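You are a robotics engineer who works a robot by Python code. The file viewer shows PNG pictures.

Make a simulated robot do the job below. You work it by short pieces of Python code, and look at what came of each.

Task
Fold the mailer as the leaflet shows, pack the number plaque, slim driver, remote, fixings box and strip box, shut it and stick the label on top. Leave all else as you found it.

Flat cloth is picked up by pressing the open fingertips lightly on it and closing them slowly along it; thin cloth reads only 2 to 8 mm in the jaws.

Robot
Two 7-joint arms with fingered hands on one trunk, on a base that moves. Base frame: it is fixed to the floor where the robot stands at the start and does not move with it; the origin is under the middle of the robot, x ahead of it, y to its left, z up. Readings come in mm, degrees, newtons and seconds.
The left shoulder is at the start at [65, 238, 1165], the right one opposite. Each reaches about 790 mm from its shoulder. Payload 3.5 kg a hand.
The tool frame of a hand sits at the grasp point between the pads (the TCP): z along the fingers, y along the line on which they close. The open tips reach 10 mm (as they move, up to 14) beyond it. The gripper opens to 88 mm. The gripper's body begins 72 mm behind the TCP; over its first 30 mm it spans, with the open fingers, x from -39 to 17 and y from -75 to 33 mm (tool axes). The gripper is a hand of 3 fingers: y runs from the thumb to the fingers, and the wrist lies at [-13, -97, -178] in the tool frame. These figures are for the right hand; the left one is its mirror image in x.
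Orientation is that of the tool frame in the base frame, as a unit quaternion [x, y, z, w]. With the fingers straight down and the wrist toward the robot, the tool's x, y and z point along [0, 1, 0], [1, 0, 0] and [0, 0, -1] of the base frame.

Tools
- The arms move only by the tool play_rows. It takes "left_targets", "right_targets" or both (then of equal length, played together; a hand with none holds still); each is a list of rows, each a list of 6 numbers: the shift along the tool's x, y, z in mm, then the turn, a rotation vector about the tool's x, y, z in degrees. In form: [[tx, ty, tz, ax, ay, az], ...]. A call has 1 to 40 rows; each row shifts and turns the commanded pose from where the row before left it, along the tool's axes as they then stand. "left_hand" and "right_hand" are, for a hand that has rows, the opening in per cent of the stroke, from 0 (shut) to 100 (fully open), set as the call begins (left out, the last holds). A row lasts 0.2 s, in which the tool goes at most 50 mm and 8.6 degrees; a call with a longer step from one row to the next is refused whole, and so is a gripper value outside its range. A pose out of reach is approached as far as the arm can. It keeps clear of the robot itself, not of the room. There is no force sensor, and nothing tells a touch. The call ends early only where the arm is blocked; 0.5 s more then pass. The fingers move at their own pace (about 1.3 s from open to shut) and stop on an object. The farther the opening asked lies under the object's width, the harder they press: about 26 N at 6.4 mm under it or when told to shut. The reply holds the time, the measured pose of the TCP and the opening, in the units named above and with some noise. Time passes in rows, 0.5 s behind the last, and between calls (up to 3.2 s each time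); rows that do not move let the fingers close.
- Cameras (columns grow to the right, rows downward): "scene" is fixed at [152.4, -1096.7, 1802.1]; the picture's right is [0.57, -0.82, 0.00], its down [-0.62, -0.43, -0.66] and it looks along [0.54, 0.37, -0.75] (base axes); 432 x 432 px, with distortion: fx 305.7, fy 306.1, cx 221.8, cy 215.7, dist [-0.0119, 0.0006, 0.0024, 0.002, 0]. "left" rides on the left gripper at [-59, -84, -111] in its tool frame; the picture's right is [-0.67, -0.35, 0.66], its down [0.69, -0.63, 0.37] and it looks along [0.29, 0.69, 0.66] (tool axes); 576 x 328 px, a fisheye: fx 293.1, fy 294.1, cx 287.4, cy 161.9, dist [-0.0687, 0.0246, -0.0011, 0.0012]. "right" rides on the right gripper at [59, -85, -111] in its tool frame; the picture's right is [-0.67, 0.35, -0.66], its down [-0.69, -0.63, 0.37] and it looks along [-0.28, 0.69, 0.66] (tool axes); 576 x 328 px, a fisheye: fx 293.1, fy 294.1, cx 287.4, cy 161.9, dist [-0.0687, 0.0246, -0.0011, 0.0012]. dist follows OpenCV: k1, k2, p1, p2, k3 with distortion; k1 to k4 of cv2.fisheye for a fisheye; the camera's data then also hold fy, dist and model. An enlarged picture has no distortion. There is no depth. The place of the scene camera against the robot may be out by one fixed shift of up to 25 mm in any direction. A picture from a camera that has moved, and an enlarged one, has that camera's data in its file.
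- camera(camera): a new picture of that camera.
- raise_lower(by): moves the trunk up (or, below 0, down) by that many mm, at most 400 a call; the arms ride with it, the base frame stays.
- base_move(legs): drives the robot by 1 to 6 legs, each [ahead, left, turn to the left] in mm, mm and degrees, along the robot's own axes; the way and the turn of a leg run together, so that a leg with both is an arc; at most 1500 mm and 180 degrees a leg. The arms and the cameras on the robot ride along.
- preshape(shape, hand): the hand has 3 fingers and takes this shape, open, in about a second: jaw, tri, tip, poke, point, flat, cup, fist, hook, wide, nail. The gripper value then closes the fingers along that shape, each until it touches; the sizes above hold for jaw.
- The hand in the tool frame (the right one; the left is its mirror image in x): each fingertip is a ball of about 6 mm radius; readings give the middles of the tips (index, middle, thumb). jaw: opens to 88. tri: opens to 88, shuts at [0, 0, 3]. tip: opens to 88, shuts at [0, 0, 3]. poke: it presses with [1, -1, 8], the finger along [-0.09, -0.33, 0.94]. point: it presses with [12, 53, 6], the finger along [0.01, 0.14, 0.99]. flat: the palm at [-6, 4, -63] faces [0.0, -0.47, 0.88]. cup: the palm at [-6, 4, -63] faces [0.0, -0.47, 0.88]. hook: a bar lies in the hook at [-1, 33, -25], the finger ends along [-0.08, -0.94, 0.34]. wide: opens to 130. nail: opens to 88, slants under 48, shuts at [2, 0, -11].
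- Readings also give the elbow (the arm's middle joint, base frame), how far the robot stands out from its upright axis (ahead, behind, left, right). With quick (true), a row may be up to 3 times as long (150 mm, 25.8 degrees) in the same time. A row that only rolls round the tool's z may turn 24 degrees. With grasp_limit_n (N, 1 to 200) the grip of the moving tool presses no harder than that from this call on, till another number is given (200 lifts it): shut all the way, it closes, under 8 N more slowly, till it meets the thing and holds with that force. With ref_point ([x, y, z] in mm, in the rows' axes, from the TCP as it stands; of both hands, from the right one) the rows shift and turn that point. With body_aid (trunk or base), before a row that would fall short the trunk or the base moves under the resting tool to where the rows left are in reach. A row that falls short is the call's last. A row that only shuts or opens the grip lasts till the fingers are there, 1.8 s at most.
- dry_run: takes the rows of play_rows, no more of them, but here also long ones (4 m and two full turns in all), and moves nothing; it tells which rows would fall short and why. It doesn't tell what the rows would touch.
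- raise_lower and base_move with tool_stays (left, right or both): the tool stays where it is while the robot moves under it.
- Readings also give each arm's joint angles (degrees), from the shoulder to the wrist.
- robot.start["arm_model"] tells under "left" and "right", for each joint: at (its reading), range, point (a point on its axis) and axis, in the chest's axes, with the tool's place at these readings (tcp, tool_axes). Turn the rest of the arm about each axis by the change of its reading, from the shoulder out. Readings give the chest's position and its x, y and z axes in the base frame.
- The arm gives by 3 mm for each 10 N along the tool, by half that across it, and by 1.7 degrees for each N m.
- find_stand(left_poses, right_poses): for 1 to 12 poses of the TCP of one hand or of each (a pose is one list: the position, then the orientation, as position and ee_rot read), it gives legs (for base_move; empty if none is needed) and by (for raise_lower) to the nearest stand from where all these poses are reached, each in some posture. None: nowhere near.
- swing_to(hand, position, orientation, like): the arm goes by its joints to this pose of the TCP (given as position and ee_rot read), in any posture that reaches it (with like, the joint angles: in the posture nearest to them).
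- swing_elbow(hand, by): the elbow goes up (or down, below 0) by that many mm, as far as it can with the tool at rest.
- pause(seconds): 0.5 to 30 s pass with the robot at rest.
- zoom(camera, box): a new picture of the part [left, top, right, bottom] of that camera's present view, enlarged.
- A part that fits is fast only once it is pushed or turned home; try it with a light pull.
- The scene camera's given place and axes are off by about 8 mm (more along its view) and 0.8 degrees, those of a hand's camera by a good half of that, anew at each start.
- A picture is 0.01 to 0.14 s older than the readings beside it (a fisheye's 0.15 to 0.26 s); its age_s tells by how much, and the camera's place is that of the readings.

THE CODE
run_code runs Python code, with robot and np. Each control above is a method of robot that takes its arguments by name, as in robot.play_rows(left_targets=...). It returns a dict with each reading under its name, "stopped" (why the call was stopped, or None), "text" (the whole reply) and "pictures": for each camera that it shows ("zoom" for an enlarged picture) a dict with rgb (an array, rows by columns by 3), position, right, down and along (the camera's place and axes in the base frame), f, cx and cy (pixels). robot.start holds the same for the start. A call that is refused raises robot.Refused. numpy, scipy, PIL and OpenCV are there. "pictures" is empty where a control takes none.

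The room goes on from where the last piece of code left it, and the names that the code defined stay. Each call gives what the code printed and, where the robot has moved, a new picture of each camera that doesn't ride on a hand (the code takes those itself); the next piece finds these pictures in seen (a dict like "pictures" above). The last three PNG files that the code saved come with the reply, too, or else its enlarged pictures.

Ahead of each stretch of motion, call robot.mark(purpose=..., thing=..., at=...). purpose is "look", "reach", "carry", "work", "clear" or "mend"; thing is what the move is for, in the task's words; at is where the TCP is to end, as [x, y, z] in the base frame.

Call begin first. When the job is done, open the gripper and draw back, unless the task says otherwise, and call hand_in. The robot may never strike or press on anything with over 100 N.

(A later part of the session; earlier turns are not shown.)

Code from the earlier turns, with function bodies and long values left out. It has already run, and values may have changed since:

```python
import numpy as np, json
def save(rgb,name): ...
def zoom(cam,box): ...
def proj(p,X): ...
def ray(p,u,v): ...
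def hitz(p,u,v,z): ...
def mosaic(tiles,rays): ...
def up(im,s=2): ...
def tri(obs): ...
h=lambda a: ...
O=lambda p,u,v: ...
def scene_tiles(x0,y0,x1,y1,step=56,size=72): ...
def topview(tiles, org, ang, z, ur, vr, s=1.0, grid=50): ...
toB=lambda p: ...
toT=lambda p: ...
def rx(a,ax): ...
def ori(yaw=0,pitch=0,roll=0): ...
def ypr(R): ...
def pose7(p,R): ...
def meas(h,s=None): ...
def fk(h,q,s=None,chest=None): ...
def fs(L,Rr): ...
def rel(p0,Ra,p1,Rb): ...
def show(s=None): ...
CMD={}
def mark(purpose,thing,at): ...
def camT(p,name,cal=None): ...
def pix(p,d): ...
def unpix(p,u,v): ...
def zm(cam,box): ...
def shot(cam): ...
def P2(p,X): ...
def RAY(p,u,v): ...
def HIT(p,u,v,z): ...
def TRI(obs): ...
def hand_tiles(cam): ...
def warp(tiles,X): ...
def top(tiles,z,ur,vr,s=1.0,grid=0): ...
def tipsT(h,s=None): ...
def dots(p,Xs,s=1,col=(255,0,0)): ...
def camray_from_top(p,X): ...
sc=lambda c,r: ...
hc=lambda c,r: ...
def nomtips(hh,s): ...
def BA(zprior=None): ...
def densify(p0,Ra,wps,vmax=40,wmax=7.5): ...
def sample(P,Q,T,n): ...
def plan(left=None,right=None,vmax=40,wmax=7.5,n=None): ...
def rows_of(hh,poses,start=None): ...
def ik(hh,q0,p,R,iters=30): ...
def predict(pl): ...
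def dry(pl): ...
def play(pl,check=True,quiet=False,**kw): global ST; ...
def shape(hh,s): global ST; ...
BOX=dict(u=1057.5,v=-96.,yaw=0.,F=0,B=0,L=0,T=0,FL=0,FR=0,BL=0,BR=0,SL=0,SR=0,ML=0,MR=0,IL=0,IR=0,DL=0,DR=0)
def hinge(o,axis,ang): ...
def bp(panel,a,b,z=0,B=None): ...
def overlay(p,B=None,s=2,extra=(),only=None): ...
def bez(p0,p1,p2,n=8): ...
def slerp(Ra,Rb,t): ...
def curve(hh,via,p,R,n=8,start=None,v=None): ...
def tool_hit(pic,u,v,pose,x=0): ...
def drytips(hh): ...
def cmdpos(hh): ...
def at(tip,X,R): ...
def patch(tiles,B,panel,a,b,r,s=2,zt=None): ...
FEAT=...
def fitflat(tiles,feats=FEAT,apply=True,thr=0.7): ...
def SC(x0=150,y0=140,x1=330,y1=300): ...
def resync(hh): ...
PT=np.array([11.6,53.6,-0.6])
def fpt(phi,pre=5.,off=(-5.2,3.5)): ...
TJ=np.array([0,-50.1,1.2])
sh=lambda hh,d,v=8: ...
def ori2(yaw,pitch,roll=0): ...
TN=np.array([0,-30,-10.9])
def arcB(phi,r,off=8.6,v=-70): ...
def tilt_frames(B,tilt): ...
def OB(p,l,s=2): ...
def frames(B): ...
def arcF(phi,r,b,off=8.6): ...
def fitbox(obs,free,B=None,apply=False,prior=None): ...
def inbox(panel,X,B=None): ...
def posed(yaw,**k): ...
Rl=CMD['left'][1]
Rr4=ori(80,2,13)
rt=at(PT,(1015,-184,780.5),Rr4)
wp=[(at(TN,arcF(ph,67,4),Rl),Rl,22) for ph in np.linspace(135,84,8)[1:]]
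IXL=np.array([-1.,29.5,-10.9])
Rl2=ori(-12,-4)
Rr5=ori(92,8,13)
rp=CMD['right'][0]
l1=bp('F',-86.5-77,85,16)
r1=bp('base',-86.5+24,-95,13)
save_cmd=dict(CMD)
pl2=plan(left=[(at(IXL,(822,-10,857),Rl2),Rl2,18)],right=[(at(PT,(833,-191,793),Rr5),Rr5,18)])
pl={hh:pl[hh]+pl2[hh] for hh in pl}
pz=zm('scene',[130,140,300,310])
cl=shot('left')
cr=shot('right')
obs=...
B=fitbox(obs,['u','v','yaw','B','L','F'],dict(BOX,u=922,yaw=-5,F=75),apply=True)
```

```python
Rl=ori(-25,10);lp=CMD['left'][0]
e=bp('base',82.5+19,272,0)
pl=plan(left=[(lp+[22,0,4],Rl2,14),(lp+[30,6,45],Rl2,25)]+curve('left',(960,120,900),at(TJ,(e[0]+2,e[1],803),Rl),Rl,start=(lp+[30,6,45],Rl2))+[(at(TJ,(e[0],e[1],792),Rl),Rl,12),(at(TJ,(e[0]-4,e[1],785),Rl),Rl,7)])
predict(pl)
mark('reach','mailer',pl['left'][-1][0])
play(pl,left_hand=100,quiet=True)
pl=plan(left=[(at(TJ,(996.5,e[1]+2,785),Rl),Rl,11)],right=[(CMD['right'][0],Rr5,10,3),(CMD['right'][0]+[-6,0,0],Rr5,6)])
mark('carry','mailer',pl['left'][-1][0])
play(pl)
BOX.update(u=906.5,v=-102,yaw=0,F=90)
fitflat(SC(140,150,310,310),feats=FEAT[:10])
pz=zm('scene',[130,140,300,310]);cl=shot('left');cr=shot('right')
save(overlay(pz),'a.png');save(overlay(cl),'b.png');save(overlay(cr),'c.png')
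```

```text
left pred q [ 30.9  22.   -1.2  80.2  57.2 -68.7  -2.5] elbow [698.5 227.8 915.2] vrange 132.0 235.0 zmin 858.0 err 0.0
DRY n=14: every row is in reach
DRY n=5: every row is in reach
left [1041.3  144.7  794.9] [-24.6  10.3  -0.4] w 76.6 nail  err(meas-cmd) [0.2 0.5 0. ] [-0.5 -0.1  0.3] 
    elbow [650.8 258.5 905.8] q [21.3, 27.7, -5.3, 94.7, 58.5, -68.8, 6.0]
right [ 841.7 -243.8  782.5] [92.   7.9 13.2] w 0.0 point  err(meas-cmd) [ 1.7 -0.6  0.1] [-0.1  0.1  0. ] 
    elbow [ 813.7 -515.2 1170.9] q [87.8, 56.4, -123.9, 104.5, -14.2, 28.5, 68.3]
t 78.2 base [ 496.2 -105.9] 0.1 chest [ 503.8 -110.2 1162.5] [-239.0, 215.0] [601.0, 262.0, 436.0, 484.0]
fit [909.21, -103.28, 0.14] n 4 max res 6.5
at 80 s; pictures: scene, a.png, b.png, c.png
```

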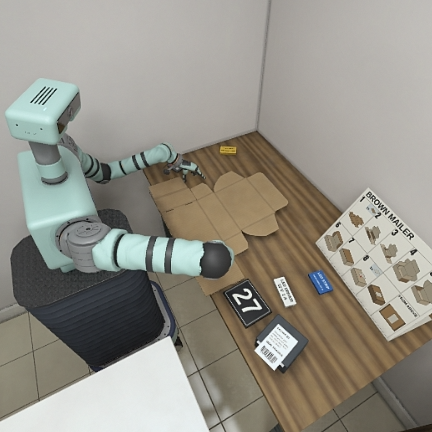

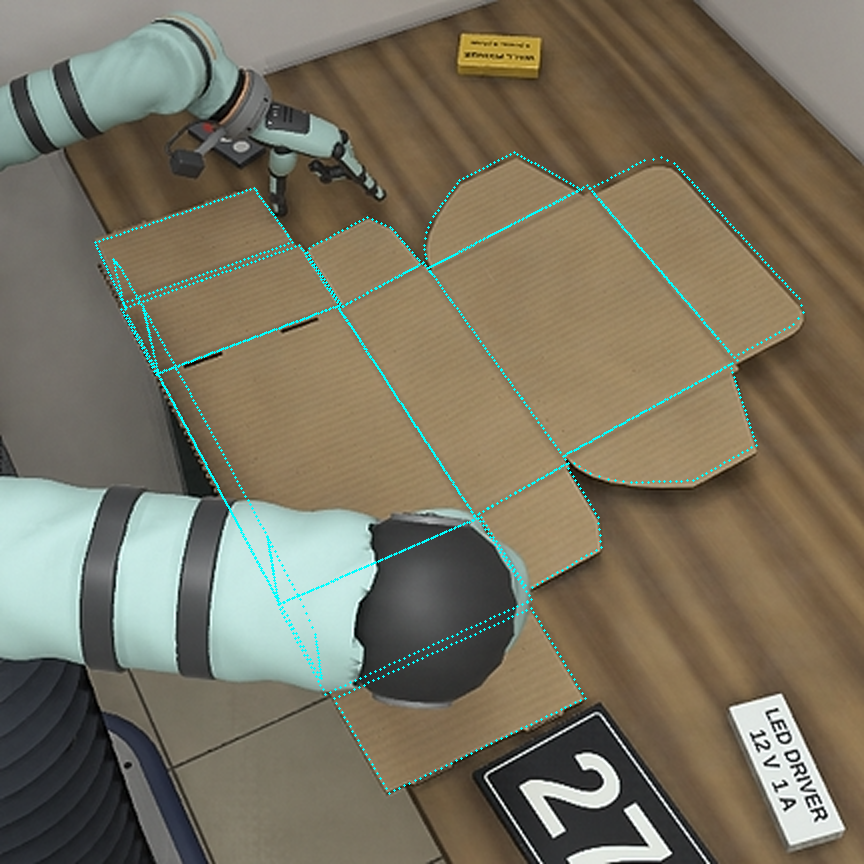

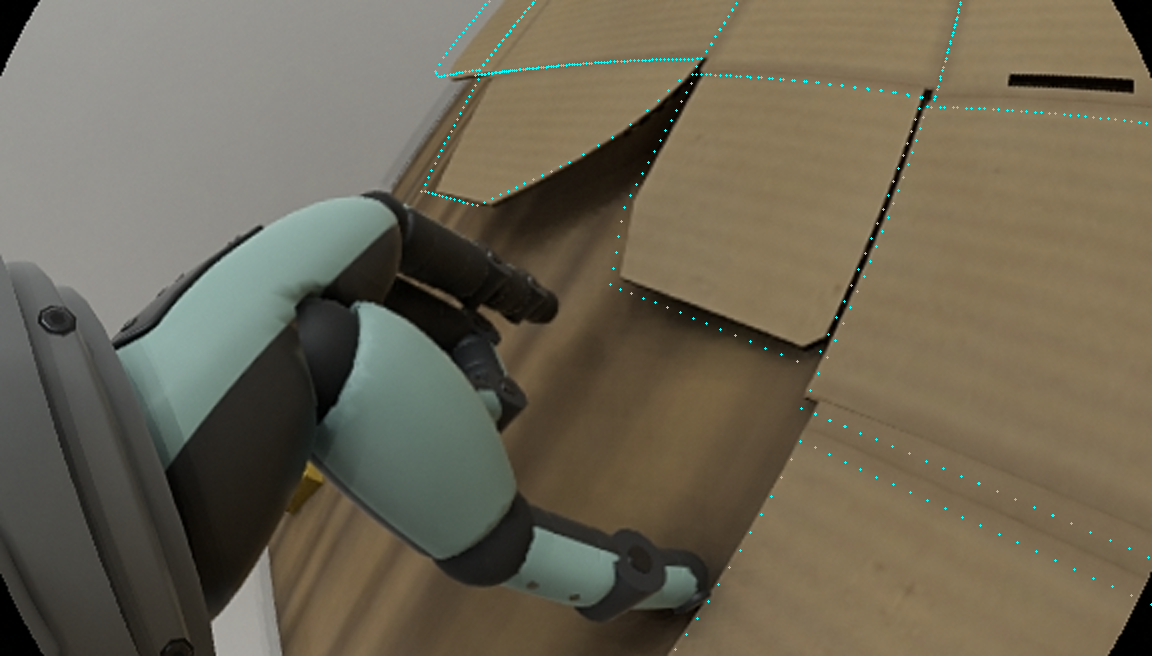

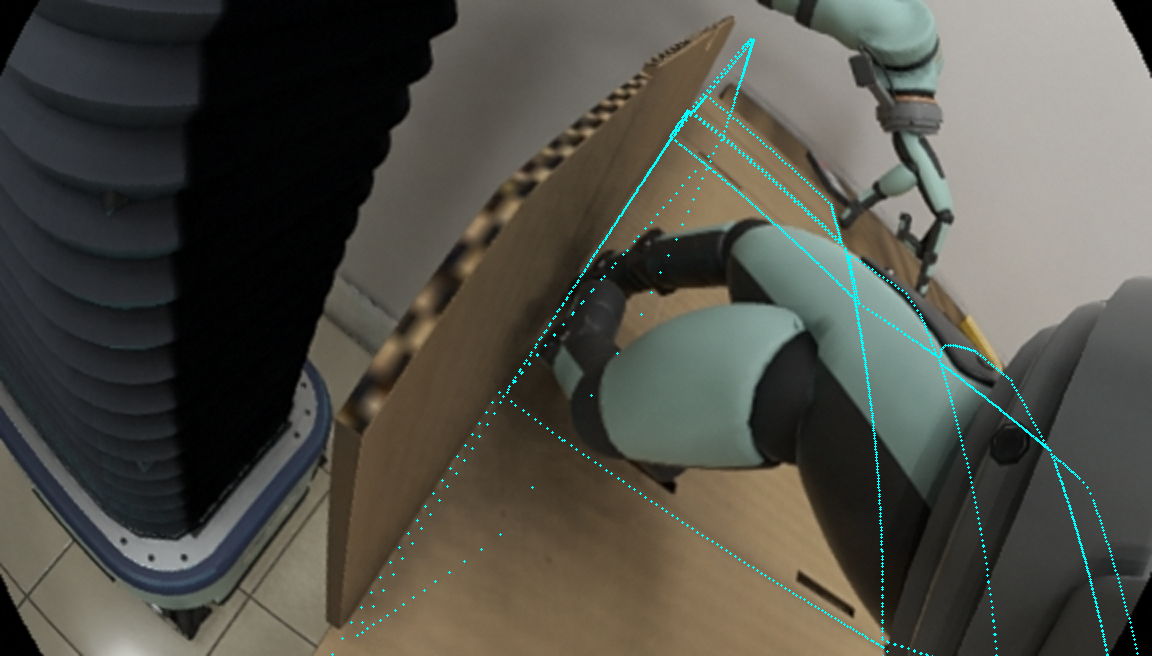

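```python
BOX.update(u=908,v=-105,yaw=0)
Rh=ori(-10,1);lp=CMD['left'][0];rp=CMD['right'][0]
Rf=ori(50,20,0)
pl=plan(left=[(lp+[3,0,12],CMD['left'][1],12),((926,168,803),Rh,30),((922,168,793),Rh,12),((922,168,785),Rh,5)],
        right=curve('right',(900,-290,880),(1040,-410,850),Rf))
predict(pl)
mark('reach','mailer lid',pl['right'][-1][0])
play(pl)
shape('right','flat')
print(tipsT('right'))
pz=zm('scene',[130,140,300,310]);cl=shot('left');cr=shot('right')
save(overlay(pz,extra=tipsT('right')),'a.png');save(overlay(cl),'b.png');save(overlay(cr,extra=tipsT('right')),'c.png')
```

```text
left pred q [  4.   26.8  -3.5 117.8  48.6 -85.9  31.7] elbow [556.4 265.3 887.1] vrange 262.0 269.0 zmin 887.0 err 0.001
right pred q [ 71.4  75.7 -98.6  84.8   6.1  26.7  60.4] elbow [ 733.6 -593.1 1161. ] vrange -595.0 -536.0 zmin 1161.0 err 0.0
DRY n=8: every row is in reach
left [921.6 166.2 788. ] [-9.8  0.7 -0.4] w 81.0 nail  err(meas-cmd) [-0.4 -1.8  3. ] [-0.3  0.3  0.2] 
    elbow [557.7 263.9 887.1] q [4.1, 26.6, -2.9, 118.6, 49.8, -87.4, 32.4]
right [1037.9 -408.8  852.6] [50.2 19.7 -0.1] w 0.0 point  err(meas-cmd) [-2.1  1.2  2.6] [-0.2  0.1  0.2] 
    elbow [ 733.8 -596.6 1164.8] q [72.5, 76.7, -99.2, 86.7, 5.5, 25.6, 61.7]
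t 83.1 base [ 496.2 -105.9] 0.1 chest [ 502.9 -110.6 1161.5] [-239.0, 215.0] [577.0, 262.0, 440.0, 560.0]
right flat [[9.3, 76.4, -15.6], [-9.4, 85.3, -12.1], [35.0, 47.5, -38.6]] 0.0
[[1073.4 -351.6  893.4]
 [1093.9 -356.3  893.1]
 [1031.3 -362.   905.2]]
at 84 s; pictures: scene, a.png, b.png, c.png
```

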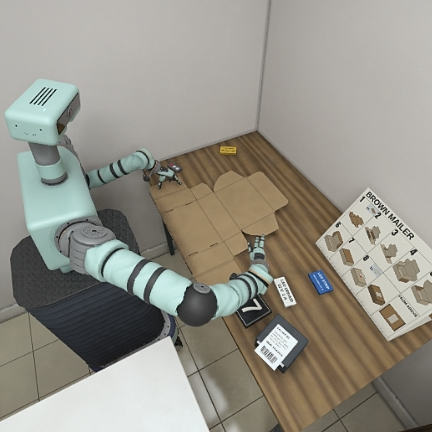

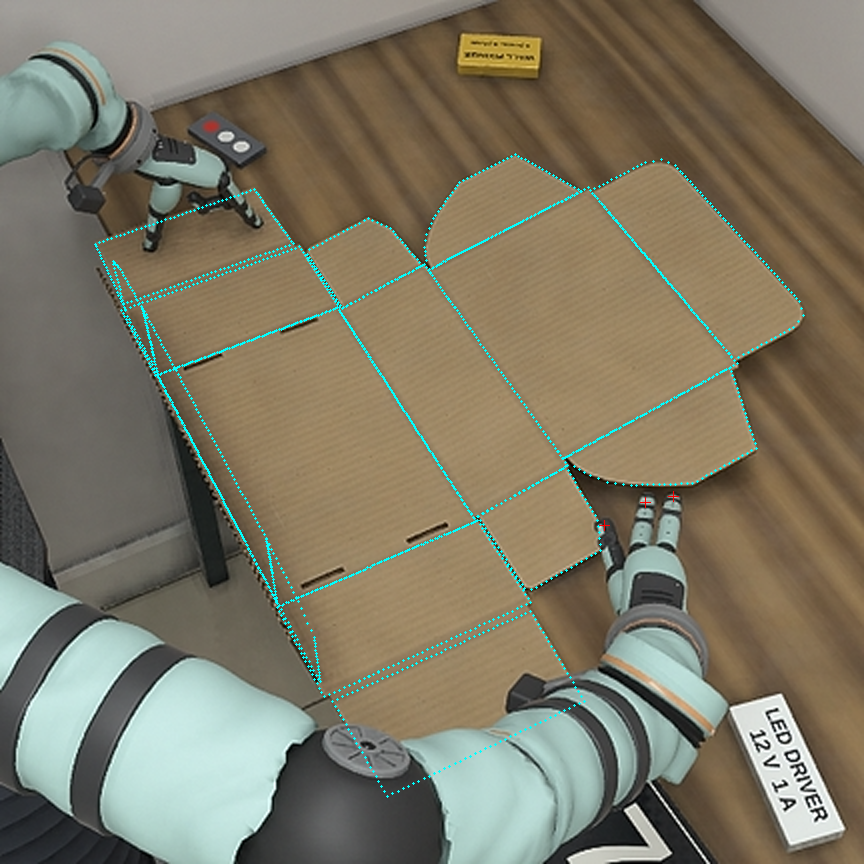

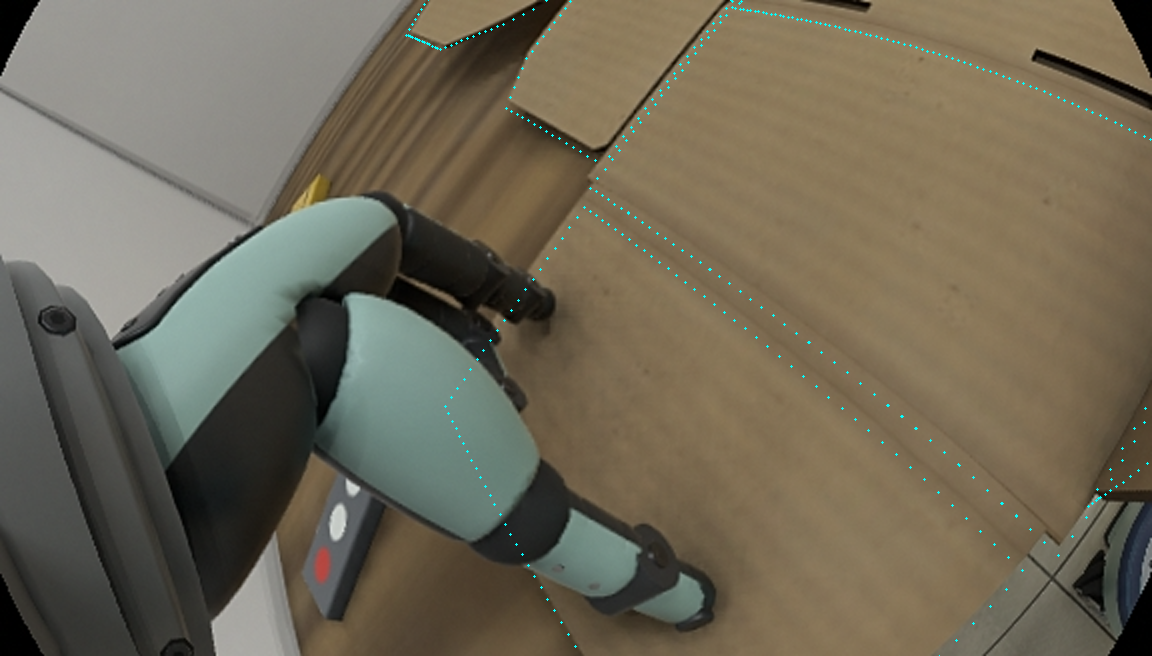

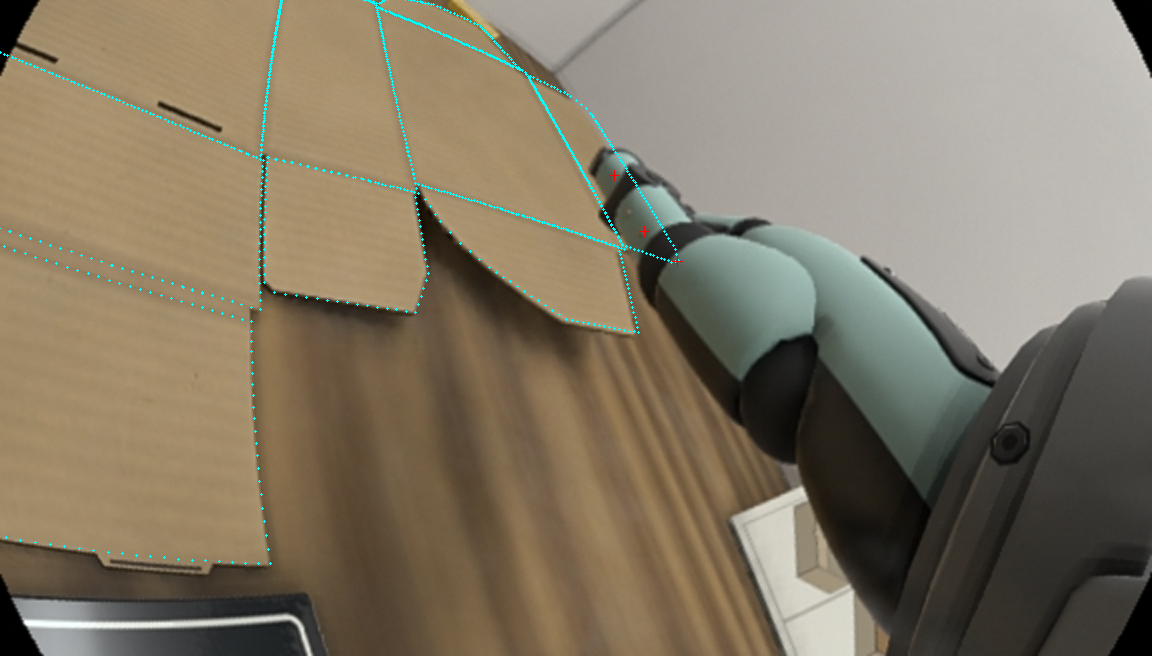

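```python
BOX['F']=78
SH=np.array([8,52,-34.])      # point on the index shaft, 30 mm behind its tip
MT=np.array([-9.4,85.3,-12.1])
def lidpt(phi,r=190,b=-201,off=10,L=0): return bp('L',86.5+r,b,-off,dict(BOX,B=phi,L=L))
def lidR(phi): return ori(np.interp(phi,[12,60,90,105],[56,70,84,90]),np.interp(phi,[12,45],[18,33]),np.interp(phi,[12,60],[28,10]))
Ra=lidR(12)
d=np.array([np.cos(np.radians(56)),np.sin(np.radians(56)),0])
mt1=bp('base',86.5+216,-166,0);mt1[2]=789
print(mt1,at(MT,mt1,Ra)+Ra@SH,lidpt(12),at(MT,mt1,Ra)+Ra@np.array([-13,-97,-178]),at(MT,mt1,Ra)+Ra@np.array([59,-85,-111]),at(MT,mt1,Ra)+Ra@np.array([35,47.5,-38.6]))
wp=curve('right',(1120,-400,830),at(MT,mt1-d*62+[0,0,3],Ra),Ra)+[(at(MT,mt1-d*45,Ra),Ra,20),(at(MT,mt1,Ra),Ra,15)]
for ph in range(16,61,4): wp.append((at(SH,lidpt(ph),lidR(ph)),lidR(ph),20))
pl=plan(right=wp);predict(pl);dry(pl)
```

```text
[1210.5 -271.   789. ] [1183.8 -301.5  804.9] [1182.4 -306.   810.2] [1155.7 -497.2  870.4] [1087.7 -428.1  850. ] [1160.6 -297.2  819.4]
right pred q [ 170.  147.  147.    2.  164. -164.  172.] elbow [ 521.7 -609.7 1065.9] vrange -610.0 -282.0 zmin 1066.0 err 3.43
DRY n=16: right hand would fall short: row 3, 4, 5, 6, 7, 8 (row 3: the arm is stretched; short by 15.0 mm and 4.0 degrees; another posture of the arm reaches the last pose; with body_aid the robot looks for a place from which the rows are in reach)
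at 86 s; pictures: scene
```

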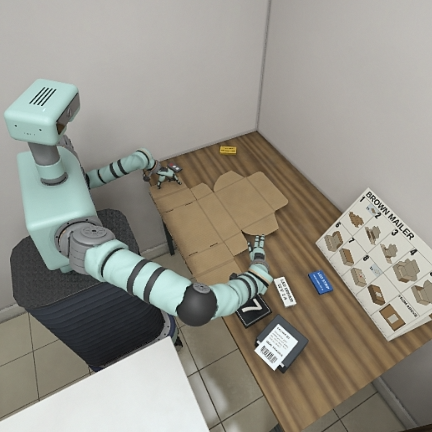

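```python
def fing(az,slope,tw): return rx(az,'z')@rx(slope,'y')@rx(tw,'x')@ori(0,38)
def lidR(phi): return fing(np.interp(phi,[12,35,60,90,105],[42,48,64,84,90]),np.interp(phi,[12,40],[17,5]),np.interp(phi,[12,60],[25,10]))
def lidr(phi): return np.interp(phi,[12,60],[176,195])
Ra=lidR(12)
d=np.array([np.cos(np.radians(42)),np.sin(np.radians(42)),0])
mt1=bp('base',86.5+210,-176,0);mt1[2]=789
T1=at(MT,mt1,Ra)
print(inbox('base',T1+Ra@SH),inbox('base',lidpt(12,176)),'wrist',T1+Ra@np.array([-13,-97,-178]),'cam',T1+Ra@np.array([59,-85,-111]),'thumb',inbox('L',T1+Ra@np.array([35,47.5,-38.6])),'index',inbox('L',T1+Ra@np.array([9.3,76.4,-15.6])))
wp=curve('right',(1085,-385,835),at(MT,mt1-d*68+[0,0,3],Ra),Ra)+[(at(MT,mt1-d*55,Ra),Ra,20),(T1,Ra,15)]
for ph in range(16,61,4): wp.append((at(SH,lidpt(ph,lidr(ph),-198),lidR(ph)),lidR(ph),20))
pl=plan(right=wp);predict(pl);dry(pl)
for p,R in pl['right'][:9]: print(inbox('L',p+R@MT),inbox('L',p+R@np.array([9.3,76.4,-15.6])),inbox('L',p+R@np.array([35,47.5,-38.6])))
```

```text
[ 257.8 -187.8   24.3] [ 260.7 -201.    26.8] wrist [1040.5 -443.5  875.4] cam [1017.7 -350.4  850.4] thumb [ 244.  -171.6    8.2] index [ 279.  -167.4  -19.8]
right pred q [ 74.9  59.3 -97.8  62.9   2.5  54.7  58.7] elbow [ 791.8 -536.2 1130.7] vrange -578.0 -465.0 zmin 1054.0 err 0.001
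DRY n=16: every row is in reach
[ 229.  -246.5   71.7] [ 209.7 -240.5   77.3] [ 170.9 -248.9   98.6]
[ 243.3 -239.1   47.7] [ 225.  -232.    55.1] [ 187.3 -238.7   78.6]
[ 248.6 -230.5   16.2] [ 231.5 -222.5   25.4] [ 195.1 -227.8   51.3]
[ 246.4 -220.7  -19.2] [ 230.6 -212.1   -8.4] [ 195.6 -216.3   19.6]
[ 258.5 -209.1  -24.2] [ 242.7 -200.5  -13.4] [ 207.8 -204.7   14.7]
[ 269.2 -199.4  -26. ] [ 253.4 -190.8  -15.2] [ 218.4 -195.    12.8]
[ 279.8 -189.7  -27.9] [ 264.  -181.   -17.1] [ 229.1 -185.3   10.9]
[ 290.5 -179.9  -29.8] [ 274.7 -171.3  -19. ] [ 239.7 -175.5    9. ]
[ 298.2 -181.9  -20.4] [ 282.  -173.6   -9.9] [ 246.5 -178.5   17.2]
at 88 s; pictures: scene
```

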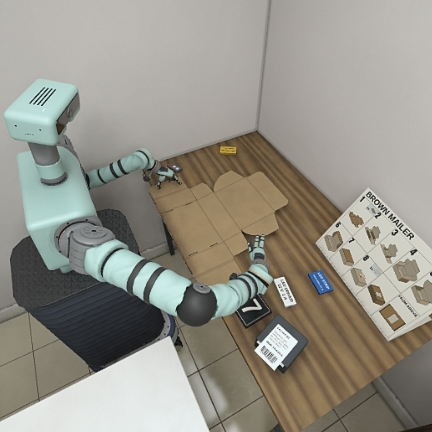

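```python
def lidR(phi): return fing(np.interp(phi,[12,35,60,90,105],[43,49,65,84,90]),np.interp(phi,[12,40],[16,5]),np.interp(phi,[12,60],[30,10]))
Ra=lidR(12);mt1=bp('base',86.5+210,-179,0);mt1[2]=788.5;T1=at(MT,mt1,Ra)
wp=curve('right',(1080,-390,835),at(MT,mt1-d*68+[0,0,3],Ra),Ra)+[(at(MT,mt1-d*55,Ra),Ra,20)]
lw=[(CMD['left'][0]+[0,0,-2],CMD['left'][1])]
pl=plan(right=wp,left=lw)
mark('reach','mailer lid',pl['right'][-1][0]);play(pl,quiet=True)
wp=[(T1,Ra,16)]
for ph in range(16,61,4): wp.append((at(SH,lidpt(ph,lidr(ph),-198),lidR(ph)),lidR(ph),22))
pl=plan(right=wp)
mark('work','mailer back wall',pl['right'][-1][0]);play(pl)
B=dict(BOX,B=60,L=0)
pz=zm('scene',[130,110,310,290]);cl=shot('left');cr=shot('right')
save(overlay(pz,B,extra=tipsT('right')),'a.png');save(overlay(cl,B),'b.png');save(overlay(cr,B,extra=tipsT('right')),'c.png')
```

```text
DRY n=6: every row is in reach
DRY n=10: every row is in reach
left [920.6 166.9 788.7] [-9.8  0.1 -0.4] w 79.3 nail  err(meas-cmd) [-1.4 -1.1  5.7] [-0.2  1.   0.2] 
    elbow [559.7 262.6 885.3] q [4.3, 25.7, -2.3, 118.5, 50.2, -88.9, 32.1]
right [1087.3 -324.1  887. ] [57.7 32.4 11.7] w 0.0 flat  err(meas-cmd) [-0.6  0.7 -0. ] [-0.  -0.1 -0.1] 
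    elbow [ 795.3 -535.2 1132.3] q [75.4, 59.3, -98.3, 63.0, 2.3, 55.4, 58.3]
t 93.6 base [ 496.2 -105.9] 0.1 chest [ 501.7 -110.3 1162.4] [-239.0, 215.0] [649.0, 262.0, 435.0, 503.0]
at 94 s; pictures: scene, a.png, b.png, c.png
```

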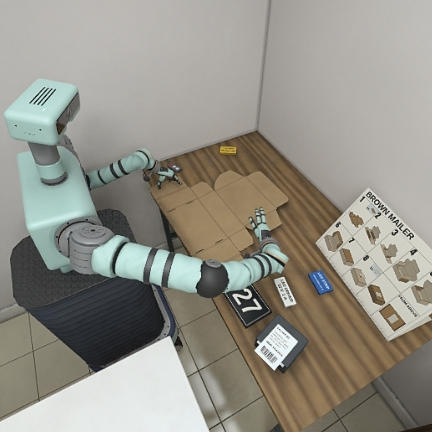

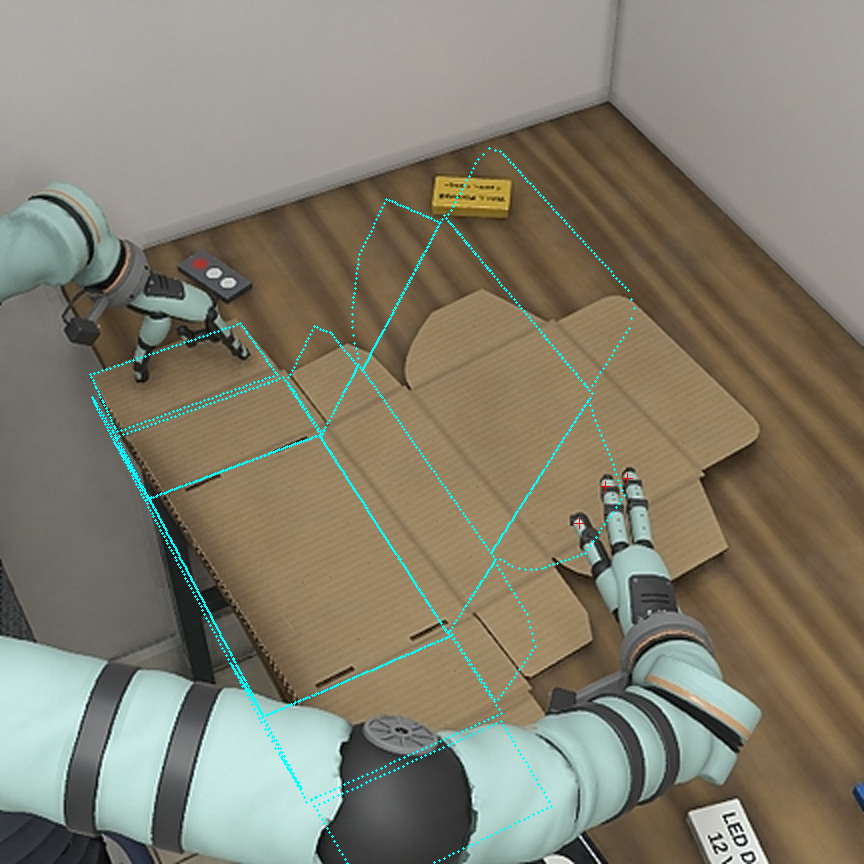

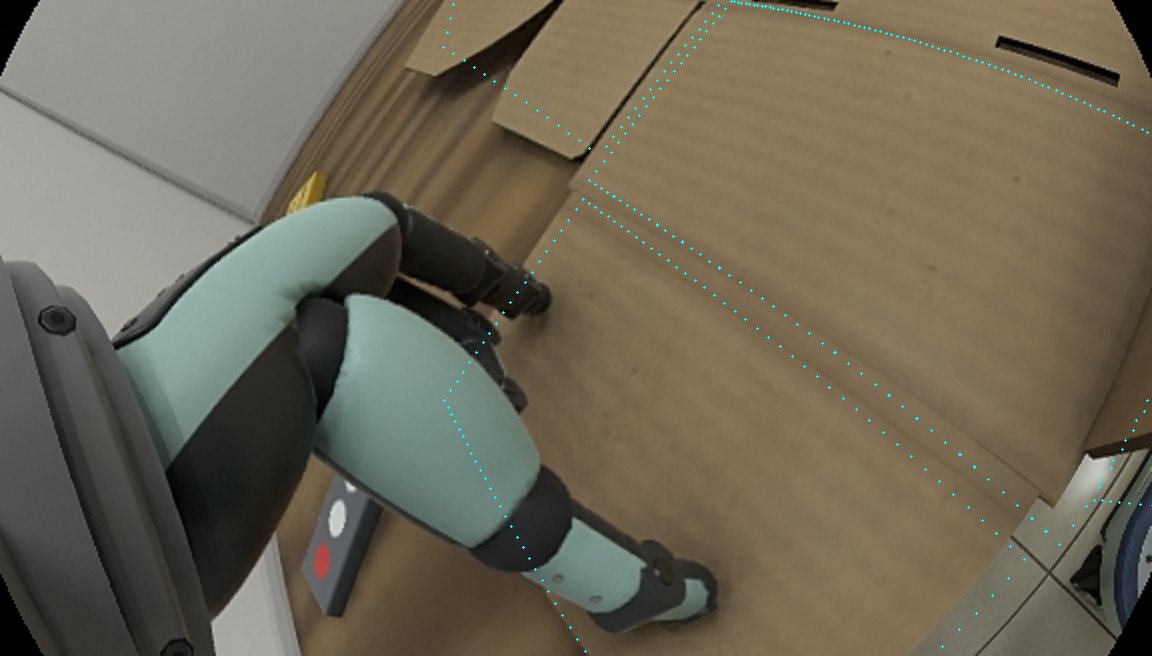

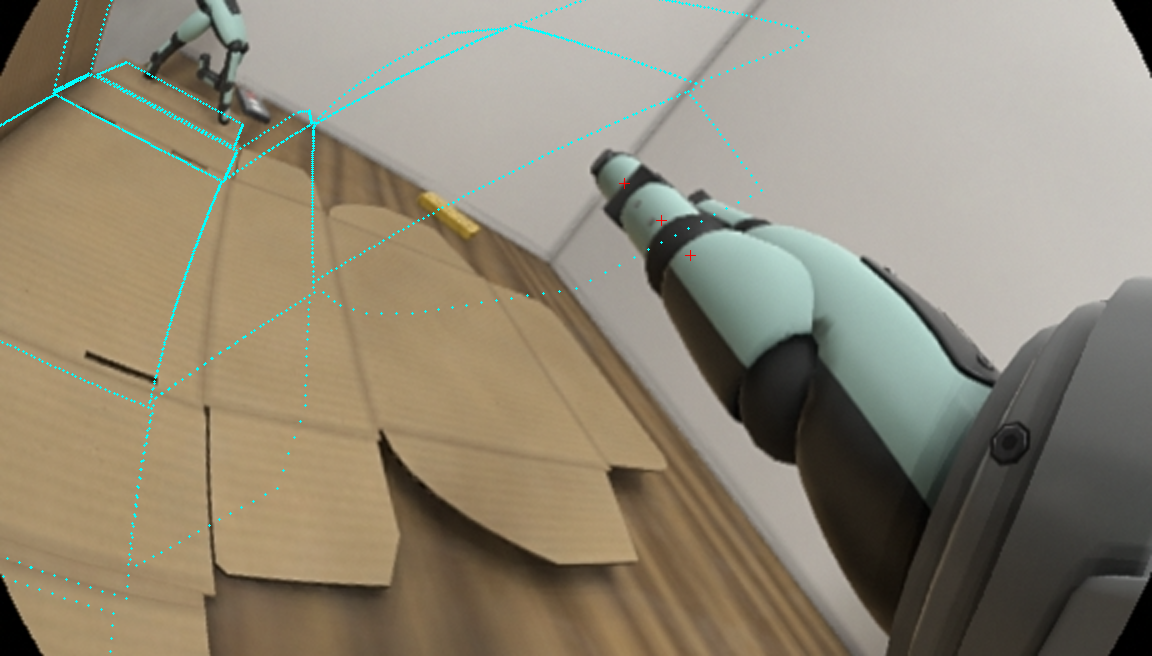

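```python
obs=OB(pz,[(483,290,'DL',310.5,201),(729,548,'DR',310.5,-201),(702,474,'L',345,-122.5),(202,483,'base',-46,127),(335,677,'base',-46,-127),(428,630,'base',46,-127),(592,638,'BR',157,-212.5),(556,319,'L',345,122.5)])
obs+=OB(cr,[(121,366,'base',46,-127),(390,586,'BR',157,-212.5),(558,564,'DR',250,-201),(637,562,'DR',310.5,-201),(608,470,'L',345,-122.5),(215,596,'SR',88,-221.5),(380,431,'L',176,-122.5)])
obs+=OB(cl,[(1057,60,'base',-46,127),(492,122,'BL',157,212.5),(405,68,'DL',310.5,201),(434,75,'DL',250,201),(570,188,'SL',88,221.5),(1054,507,'SL',-88,221.5)])
B=fitbox(obs,['u','v','yaw','B','L','DR'],dict(BOX,yaw=3,B=10),apply=True)
print(bp('DR',250,-201),bp('DR',310,-201),bp('L',345,-122),bp('IR',-81,-317),bp('IR',81,-317))
save(overlay(cr),'c.png');save(overlay(zm('scene',[200,220,300,320])),'a.png')
```

```text
{'u': 926.1, 'v': -102.2, 'yaw': 3.5, 'B': 7.4, 'L': -3.4, 'DR': 0.2} res [0.6 2.2 1.9 0.7 1.7 1.3 2.4 3.2 3.1 1.3 1.9 1.9 3.7 0.6 1.1 1.9 1.5 0.9 1.9 1.6 1.4]
[1186.9 -287.8  797.4] [1246.6 -284.2  801.6] [1276.7 -203.2  803.8] [ 864.5 -423.6  780.5] [1026.2 -413.8  780.5]
at 96 s; pictures: c.png, a.png
```

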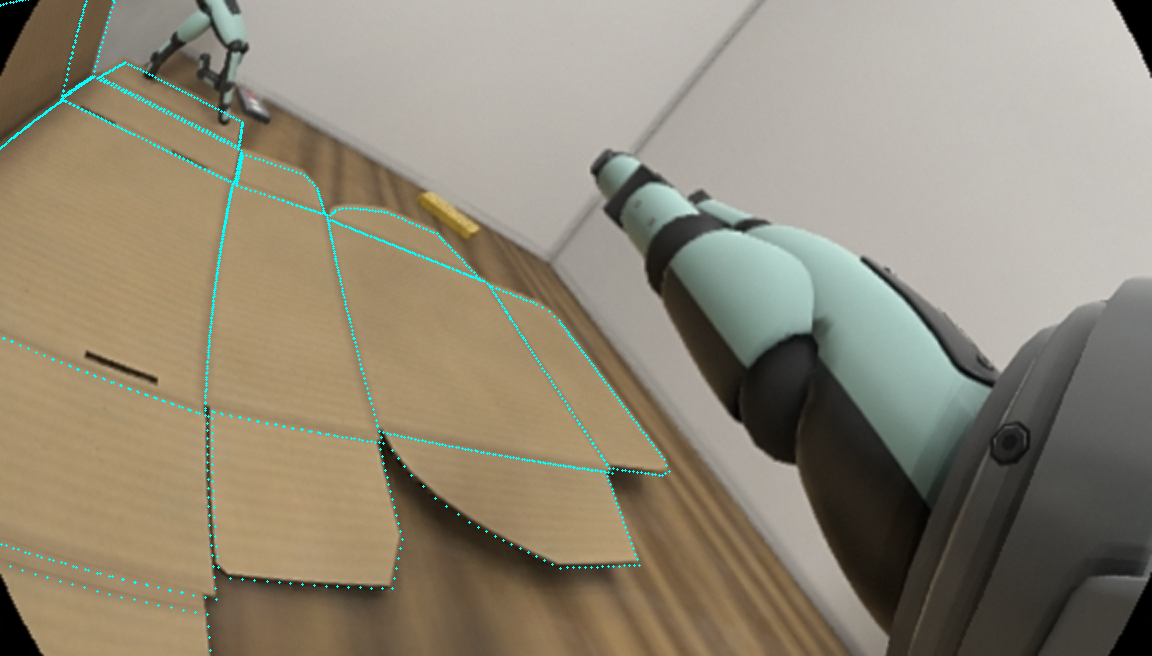

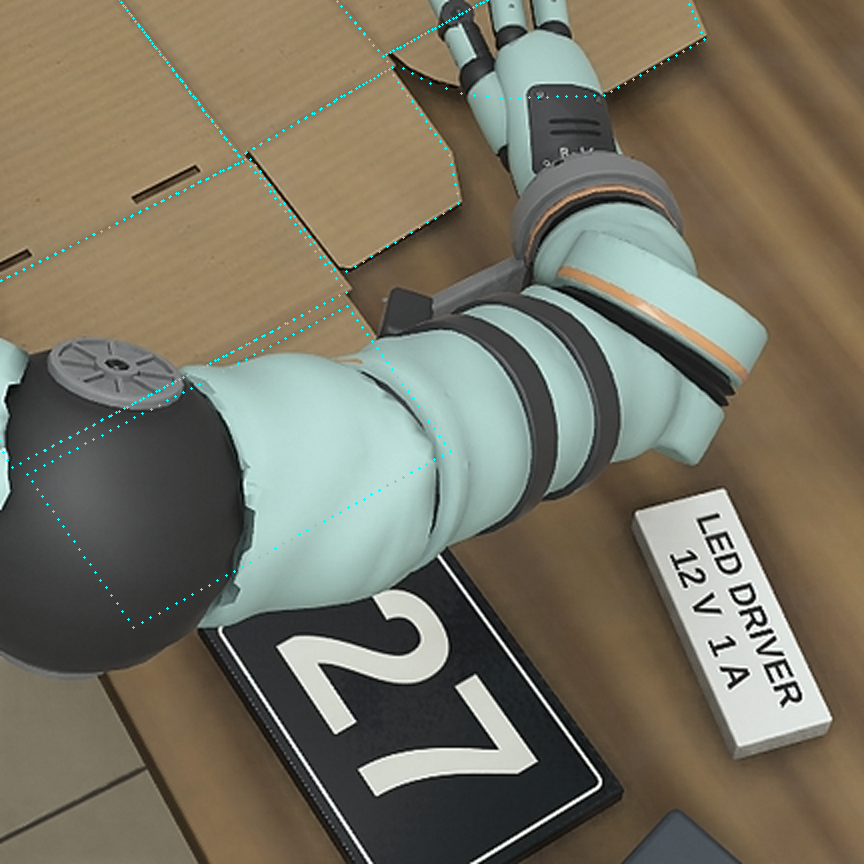

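```python
c0=robot.start['pictures']['scene']
def tool_ray(hh,u,v):
    p=shot(hh);c,d=RAY(p,u,v);P,R=meas(hh);return R.T@(c-P),R.T@d
def tx(u,v,x):
    c,d=tool_ray('right',h(u),h(v));return c+d*(x-c[0])/d[0]
for x in(6,9,12): print('MCP',tx(750,236,x),'jawPIP',tx(655,262,x+7),'flat knuckle',tx(702,205,x))
n1=zm('right',[285,60,405,180]);save(dots(n1,tipsT('right'),2),'a.png')
n2=zm('scene',[243,200,283,240]);save(dots(n2,tipsT('right'),2),'b.png')
```

```text
MCP [  6.   42.1 -59.8] jawPIP [ 13.   41.7 -33.4] flat knuckle [  6.   84.  -34.4]
MCP [  9.   35.1 -63. ] jawPIP [ 16.   33.5 -38.9] flat knuckle [  9.   74.5 -39.1]
MCP [ 12.   28.2 -66.1] jawPIP [ 19.   25.3 -44.2] flat knuckle [ 12.   63.8 -44. ]
at 99 s; pictures: a.png, b.png
```

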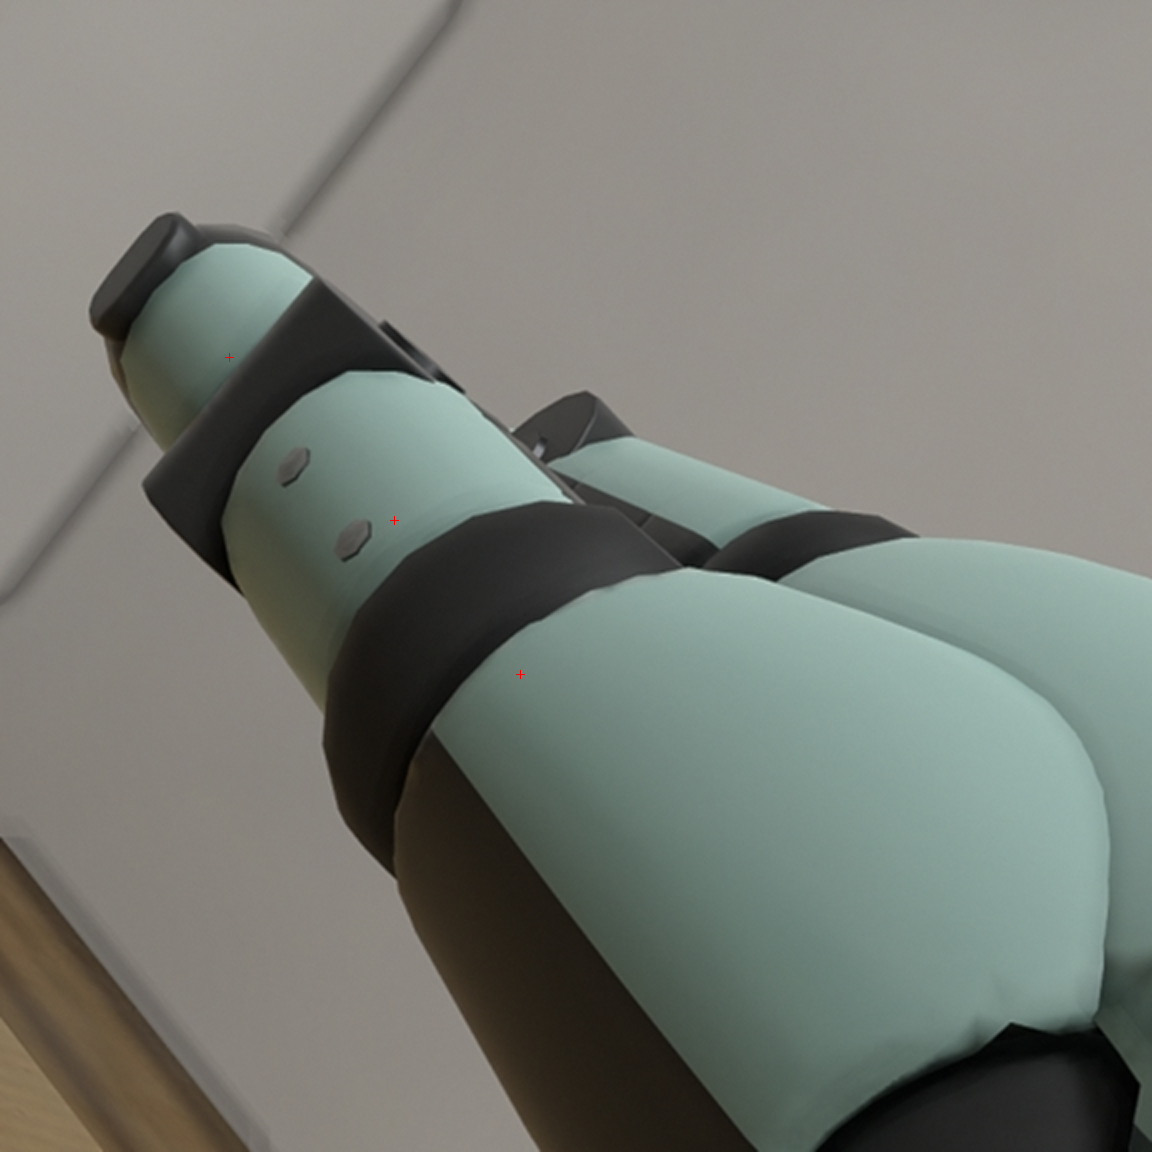

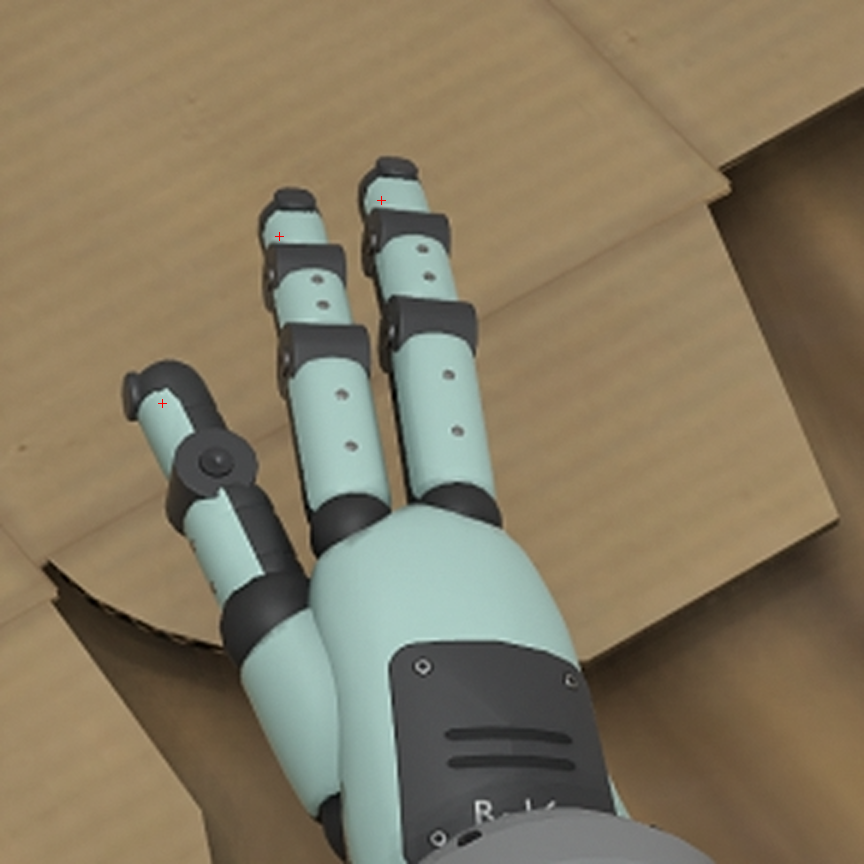

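```python
P_,R_=CMD['right'];print((drytips('right')-P_)@R_)
MT=np.array([-9,89.3,-16.]);IT=np.array([9.5,80.5,-19.5]);TT=np.array([35,51,-42.])
Rq=fing(45,52,0)
e=bp('base',82.5+18,-268,0)
wp=curve('right',(1040,-360,880),at(MT,(e[0]+2,e[1],800),Rq),Rq)+[(at(MT,(e[0]-2,e[1],784),Rq),Rq,9)]
pl=plan(right=wp);mark('mend','mailer',pl['right'][-1][0]);play(pl,quiet=True)
play(plan(right=[(at(MT,(996,e[1]-4,784),Rq),Rq,11)]))
BOX.update(u=909,v=-103,yaw=0)
fitflat(SC(140,150,310,310),feats=FEAT[:10])
cr=shot('right');save(overlay(cr,extra=[CMD['right'][0]+Rq@t for t in(MT,IT,TT)]),'c.png')
pz=zm('scene',[130,140,300,310]);save(overlay(pz),'a.png')
```

```text
[[ 10.9  81.4 -21.1]
 [ -8.6  89.6 -16.3]
 [ 34.8  47.7 -39.2]]
DRY n=9: every row is in reach
DRY n=5: every row is in reach
left [920.  166.5 789.3] [-9.8  0.1 -0.4] w 79.4 nail  err(meas-cmd) [-2.  -1.5  6.3] [-0.2  1.   0.2] 
    elbow [557.8 261.7 886.8] q [4.3, 25.8, -2.5, 118.4, 50.2, -88.8, 32.3]
right [ 924.4 -426.3  791.4] [ 45.3 -13.6   0.3] w 0.0 flat  err(meas-cmd) [-1.3 -1.   1.3] [ 0.5 -0.1  0.2] 
    elbow [ 786.3 -535.1 1246.4] q [104.8, 65.2, -147.8, 104.4, -50.0, 2.3, 147.5]
t 105.6 base [ 496.2 -105.9] 0.1 chest [ 500.8 -110.4 1163.3] [-239.0, 215.0] [511.0, 262.0, 435.0, 503.0]
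fit [926.29, -101.48, 3.7] n 3 max res 1.7
at 108 s; pictures: scene, c.png, a.png
```

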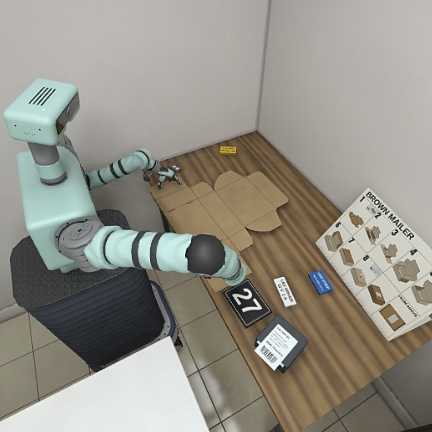

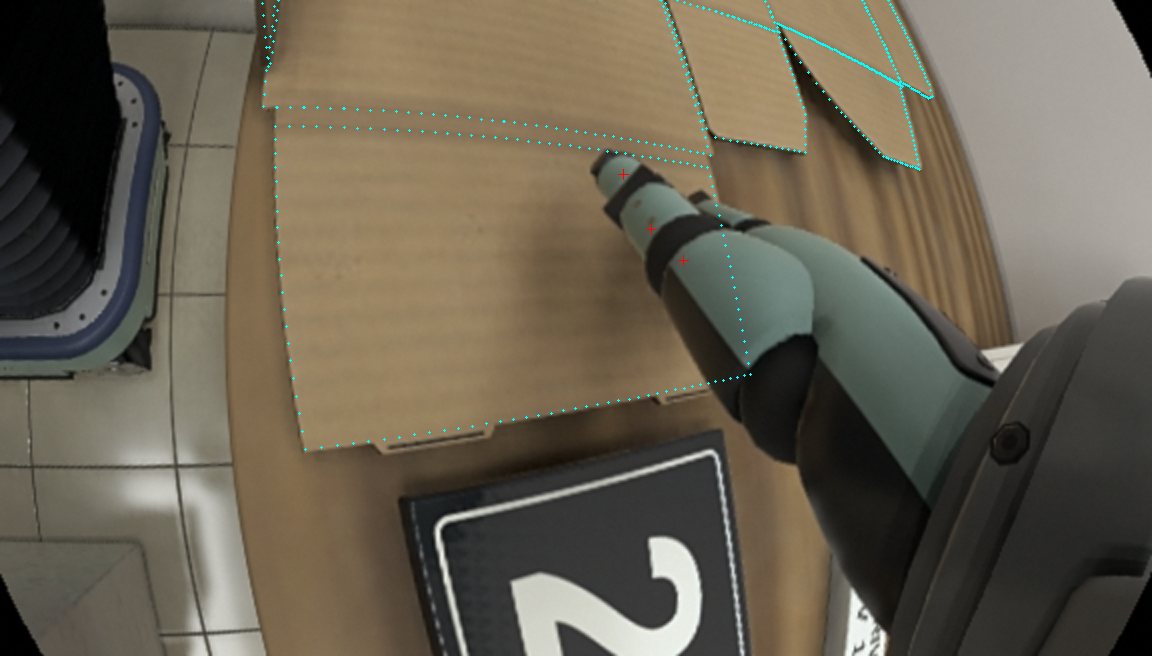

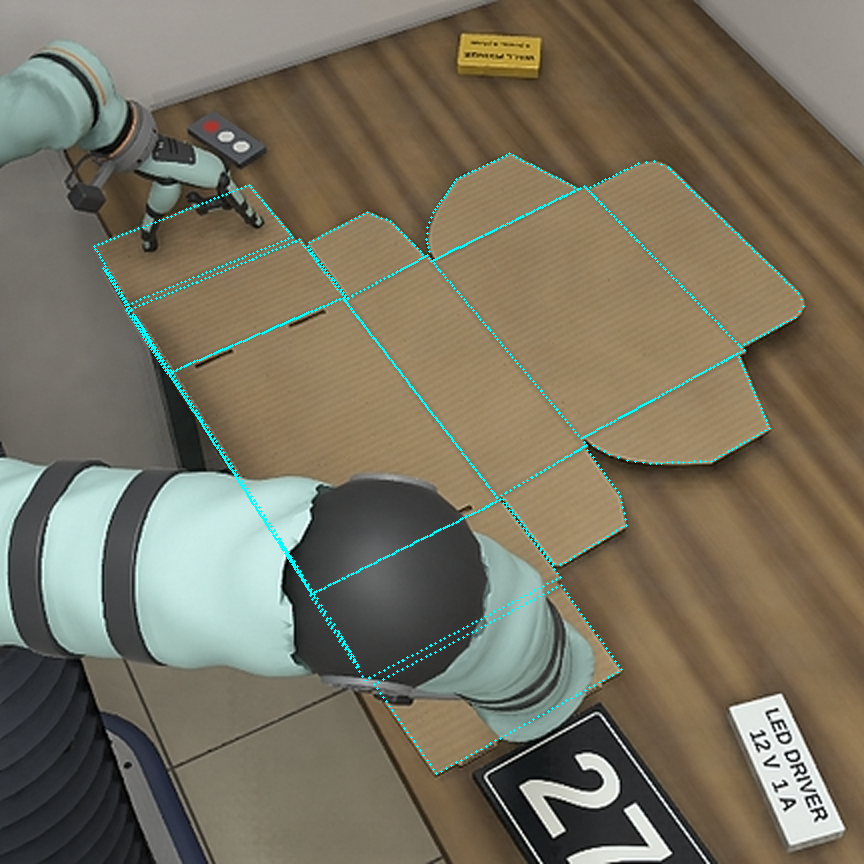

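```python
IT=np.array([10.9,81.4,-21.1]);TT=np.array([34.8,47.7,-39.2])
Ra=fing(47,15,3);d=np.array([np.cos(np.radians(47)),np.sin(np.radians(47)),0])
mt1=bp('base',86.5+176,-181,0);mt1[2]=785.3;T1=at(MT,mt1,Ra)
for nm,t in(('M',MT),('I',IT),('T',TT),('cam',[59,-85,-111]),('wrist',[-13,-97,-178])): print(nm,inbox('base',T1+Ra@np.array(t)),inbox('L',T1+Ra@np.array(t)))
rp=CMD['right'][0]
wp=[(rp+[5,0,14],Rq,15)]+curve('right',(1060,-370,815),at(MT,mt1-d*44+[0,0,9],Ra),Ra,start=(rp+[5,0,14],Rq))+[(at(MT,mt1-d*36,Ra),Ra,9)]
pl=plan(right=wp);predict(pl);dry(plan(right=wp+[(T1,Ra)]))
mark('reach','mailer lid',pl['right'][-1][0]);play(pl)
P_,R_=meas('right');ex=[P_+R_@t for t in(MT,IT,TT)];print(np.array(ex))
cr=shot('right');save(overlay(cr,extra=ex),'c.png')
pz=zm('scene',[220,190,300,270]);save(overlay(pz,extra=ex),'a.png')
```

```text
M [ 262.5 -181.     4.8] [ 262.6 -181.   -12.7]
I [ 242.3 -172.7    7.4] [ 242.6 -172.7   -8.7]
T [ 198.2 -181.    12.1] [ 198.9 -181.    -0.9]
cam [  71.7 -265.2   27.6] [  73.8 -265.2   23.4]
wrist [  94.8 -345.5   80.9] [ 100.6 -345.5   74.9]
right pred q [ 55.4  41.8 -73.2  43.2 -19.8  35.6  69.4] elbow [ 779.4 -487.  1019.1] vrange -550.0 -487.0 zmin 1019.0 err 0.001
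DRY n=9: every row is in reach
DRY n=8: every row is in reach
left [920.4 166.7 789.4] [-9.8  0.1 -0.4] w 79.5 nail  err(meas-cmd) [-1.6 -1.3  6.4] [-0.2  1.   0.2] 
    elbow [557.8 261.7 886.8] q [4.4, 25.9, -2.5, 118.5, 50.2, -88.8, 32.3]
right [1113.4 -336.7  737.6] [45.1 23.   3.4] w 0.0 flat  err(meas-cmd) [-1.1  1.7  1.4] [0.3 0.1 0.2] 
    elbow [ 768.8 -494.8 1005.6] q [50.9, 41.8, -60.8, 46.7, -38.6, 35.9, 79.3]
t 112.7 base [ 496.2 -105.9] 0.1 chest [ 501.3 -110.4 1163.2] [-239.0, 215.0] [690.0, 262.0, 436.0, 453.0]
[[1174.2 -289.8  786.8]
 [1153.5 -282.9  789.4]
 [1110.1 -294.2  794.2]]
at 113 s; pictures: scene, c.png, a.png
```

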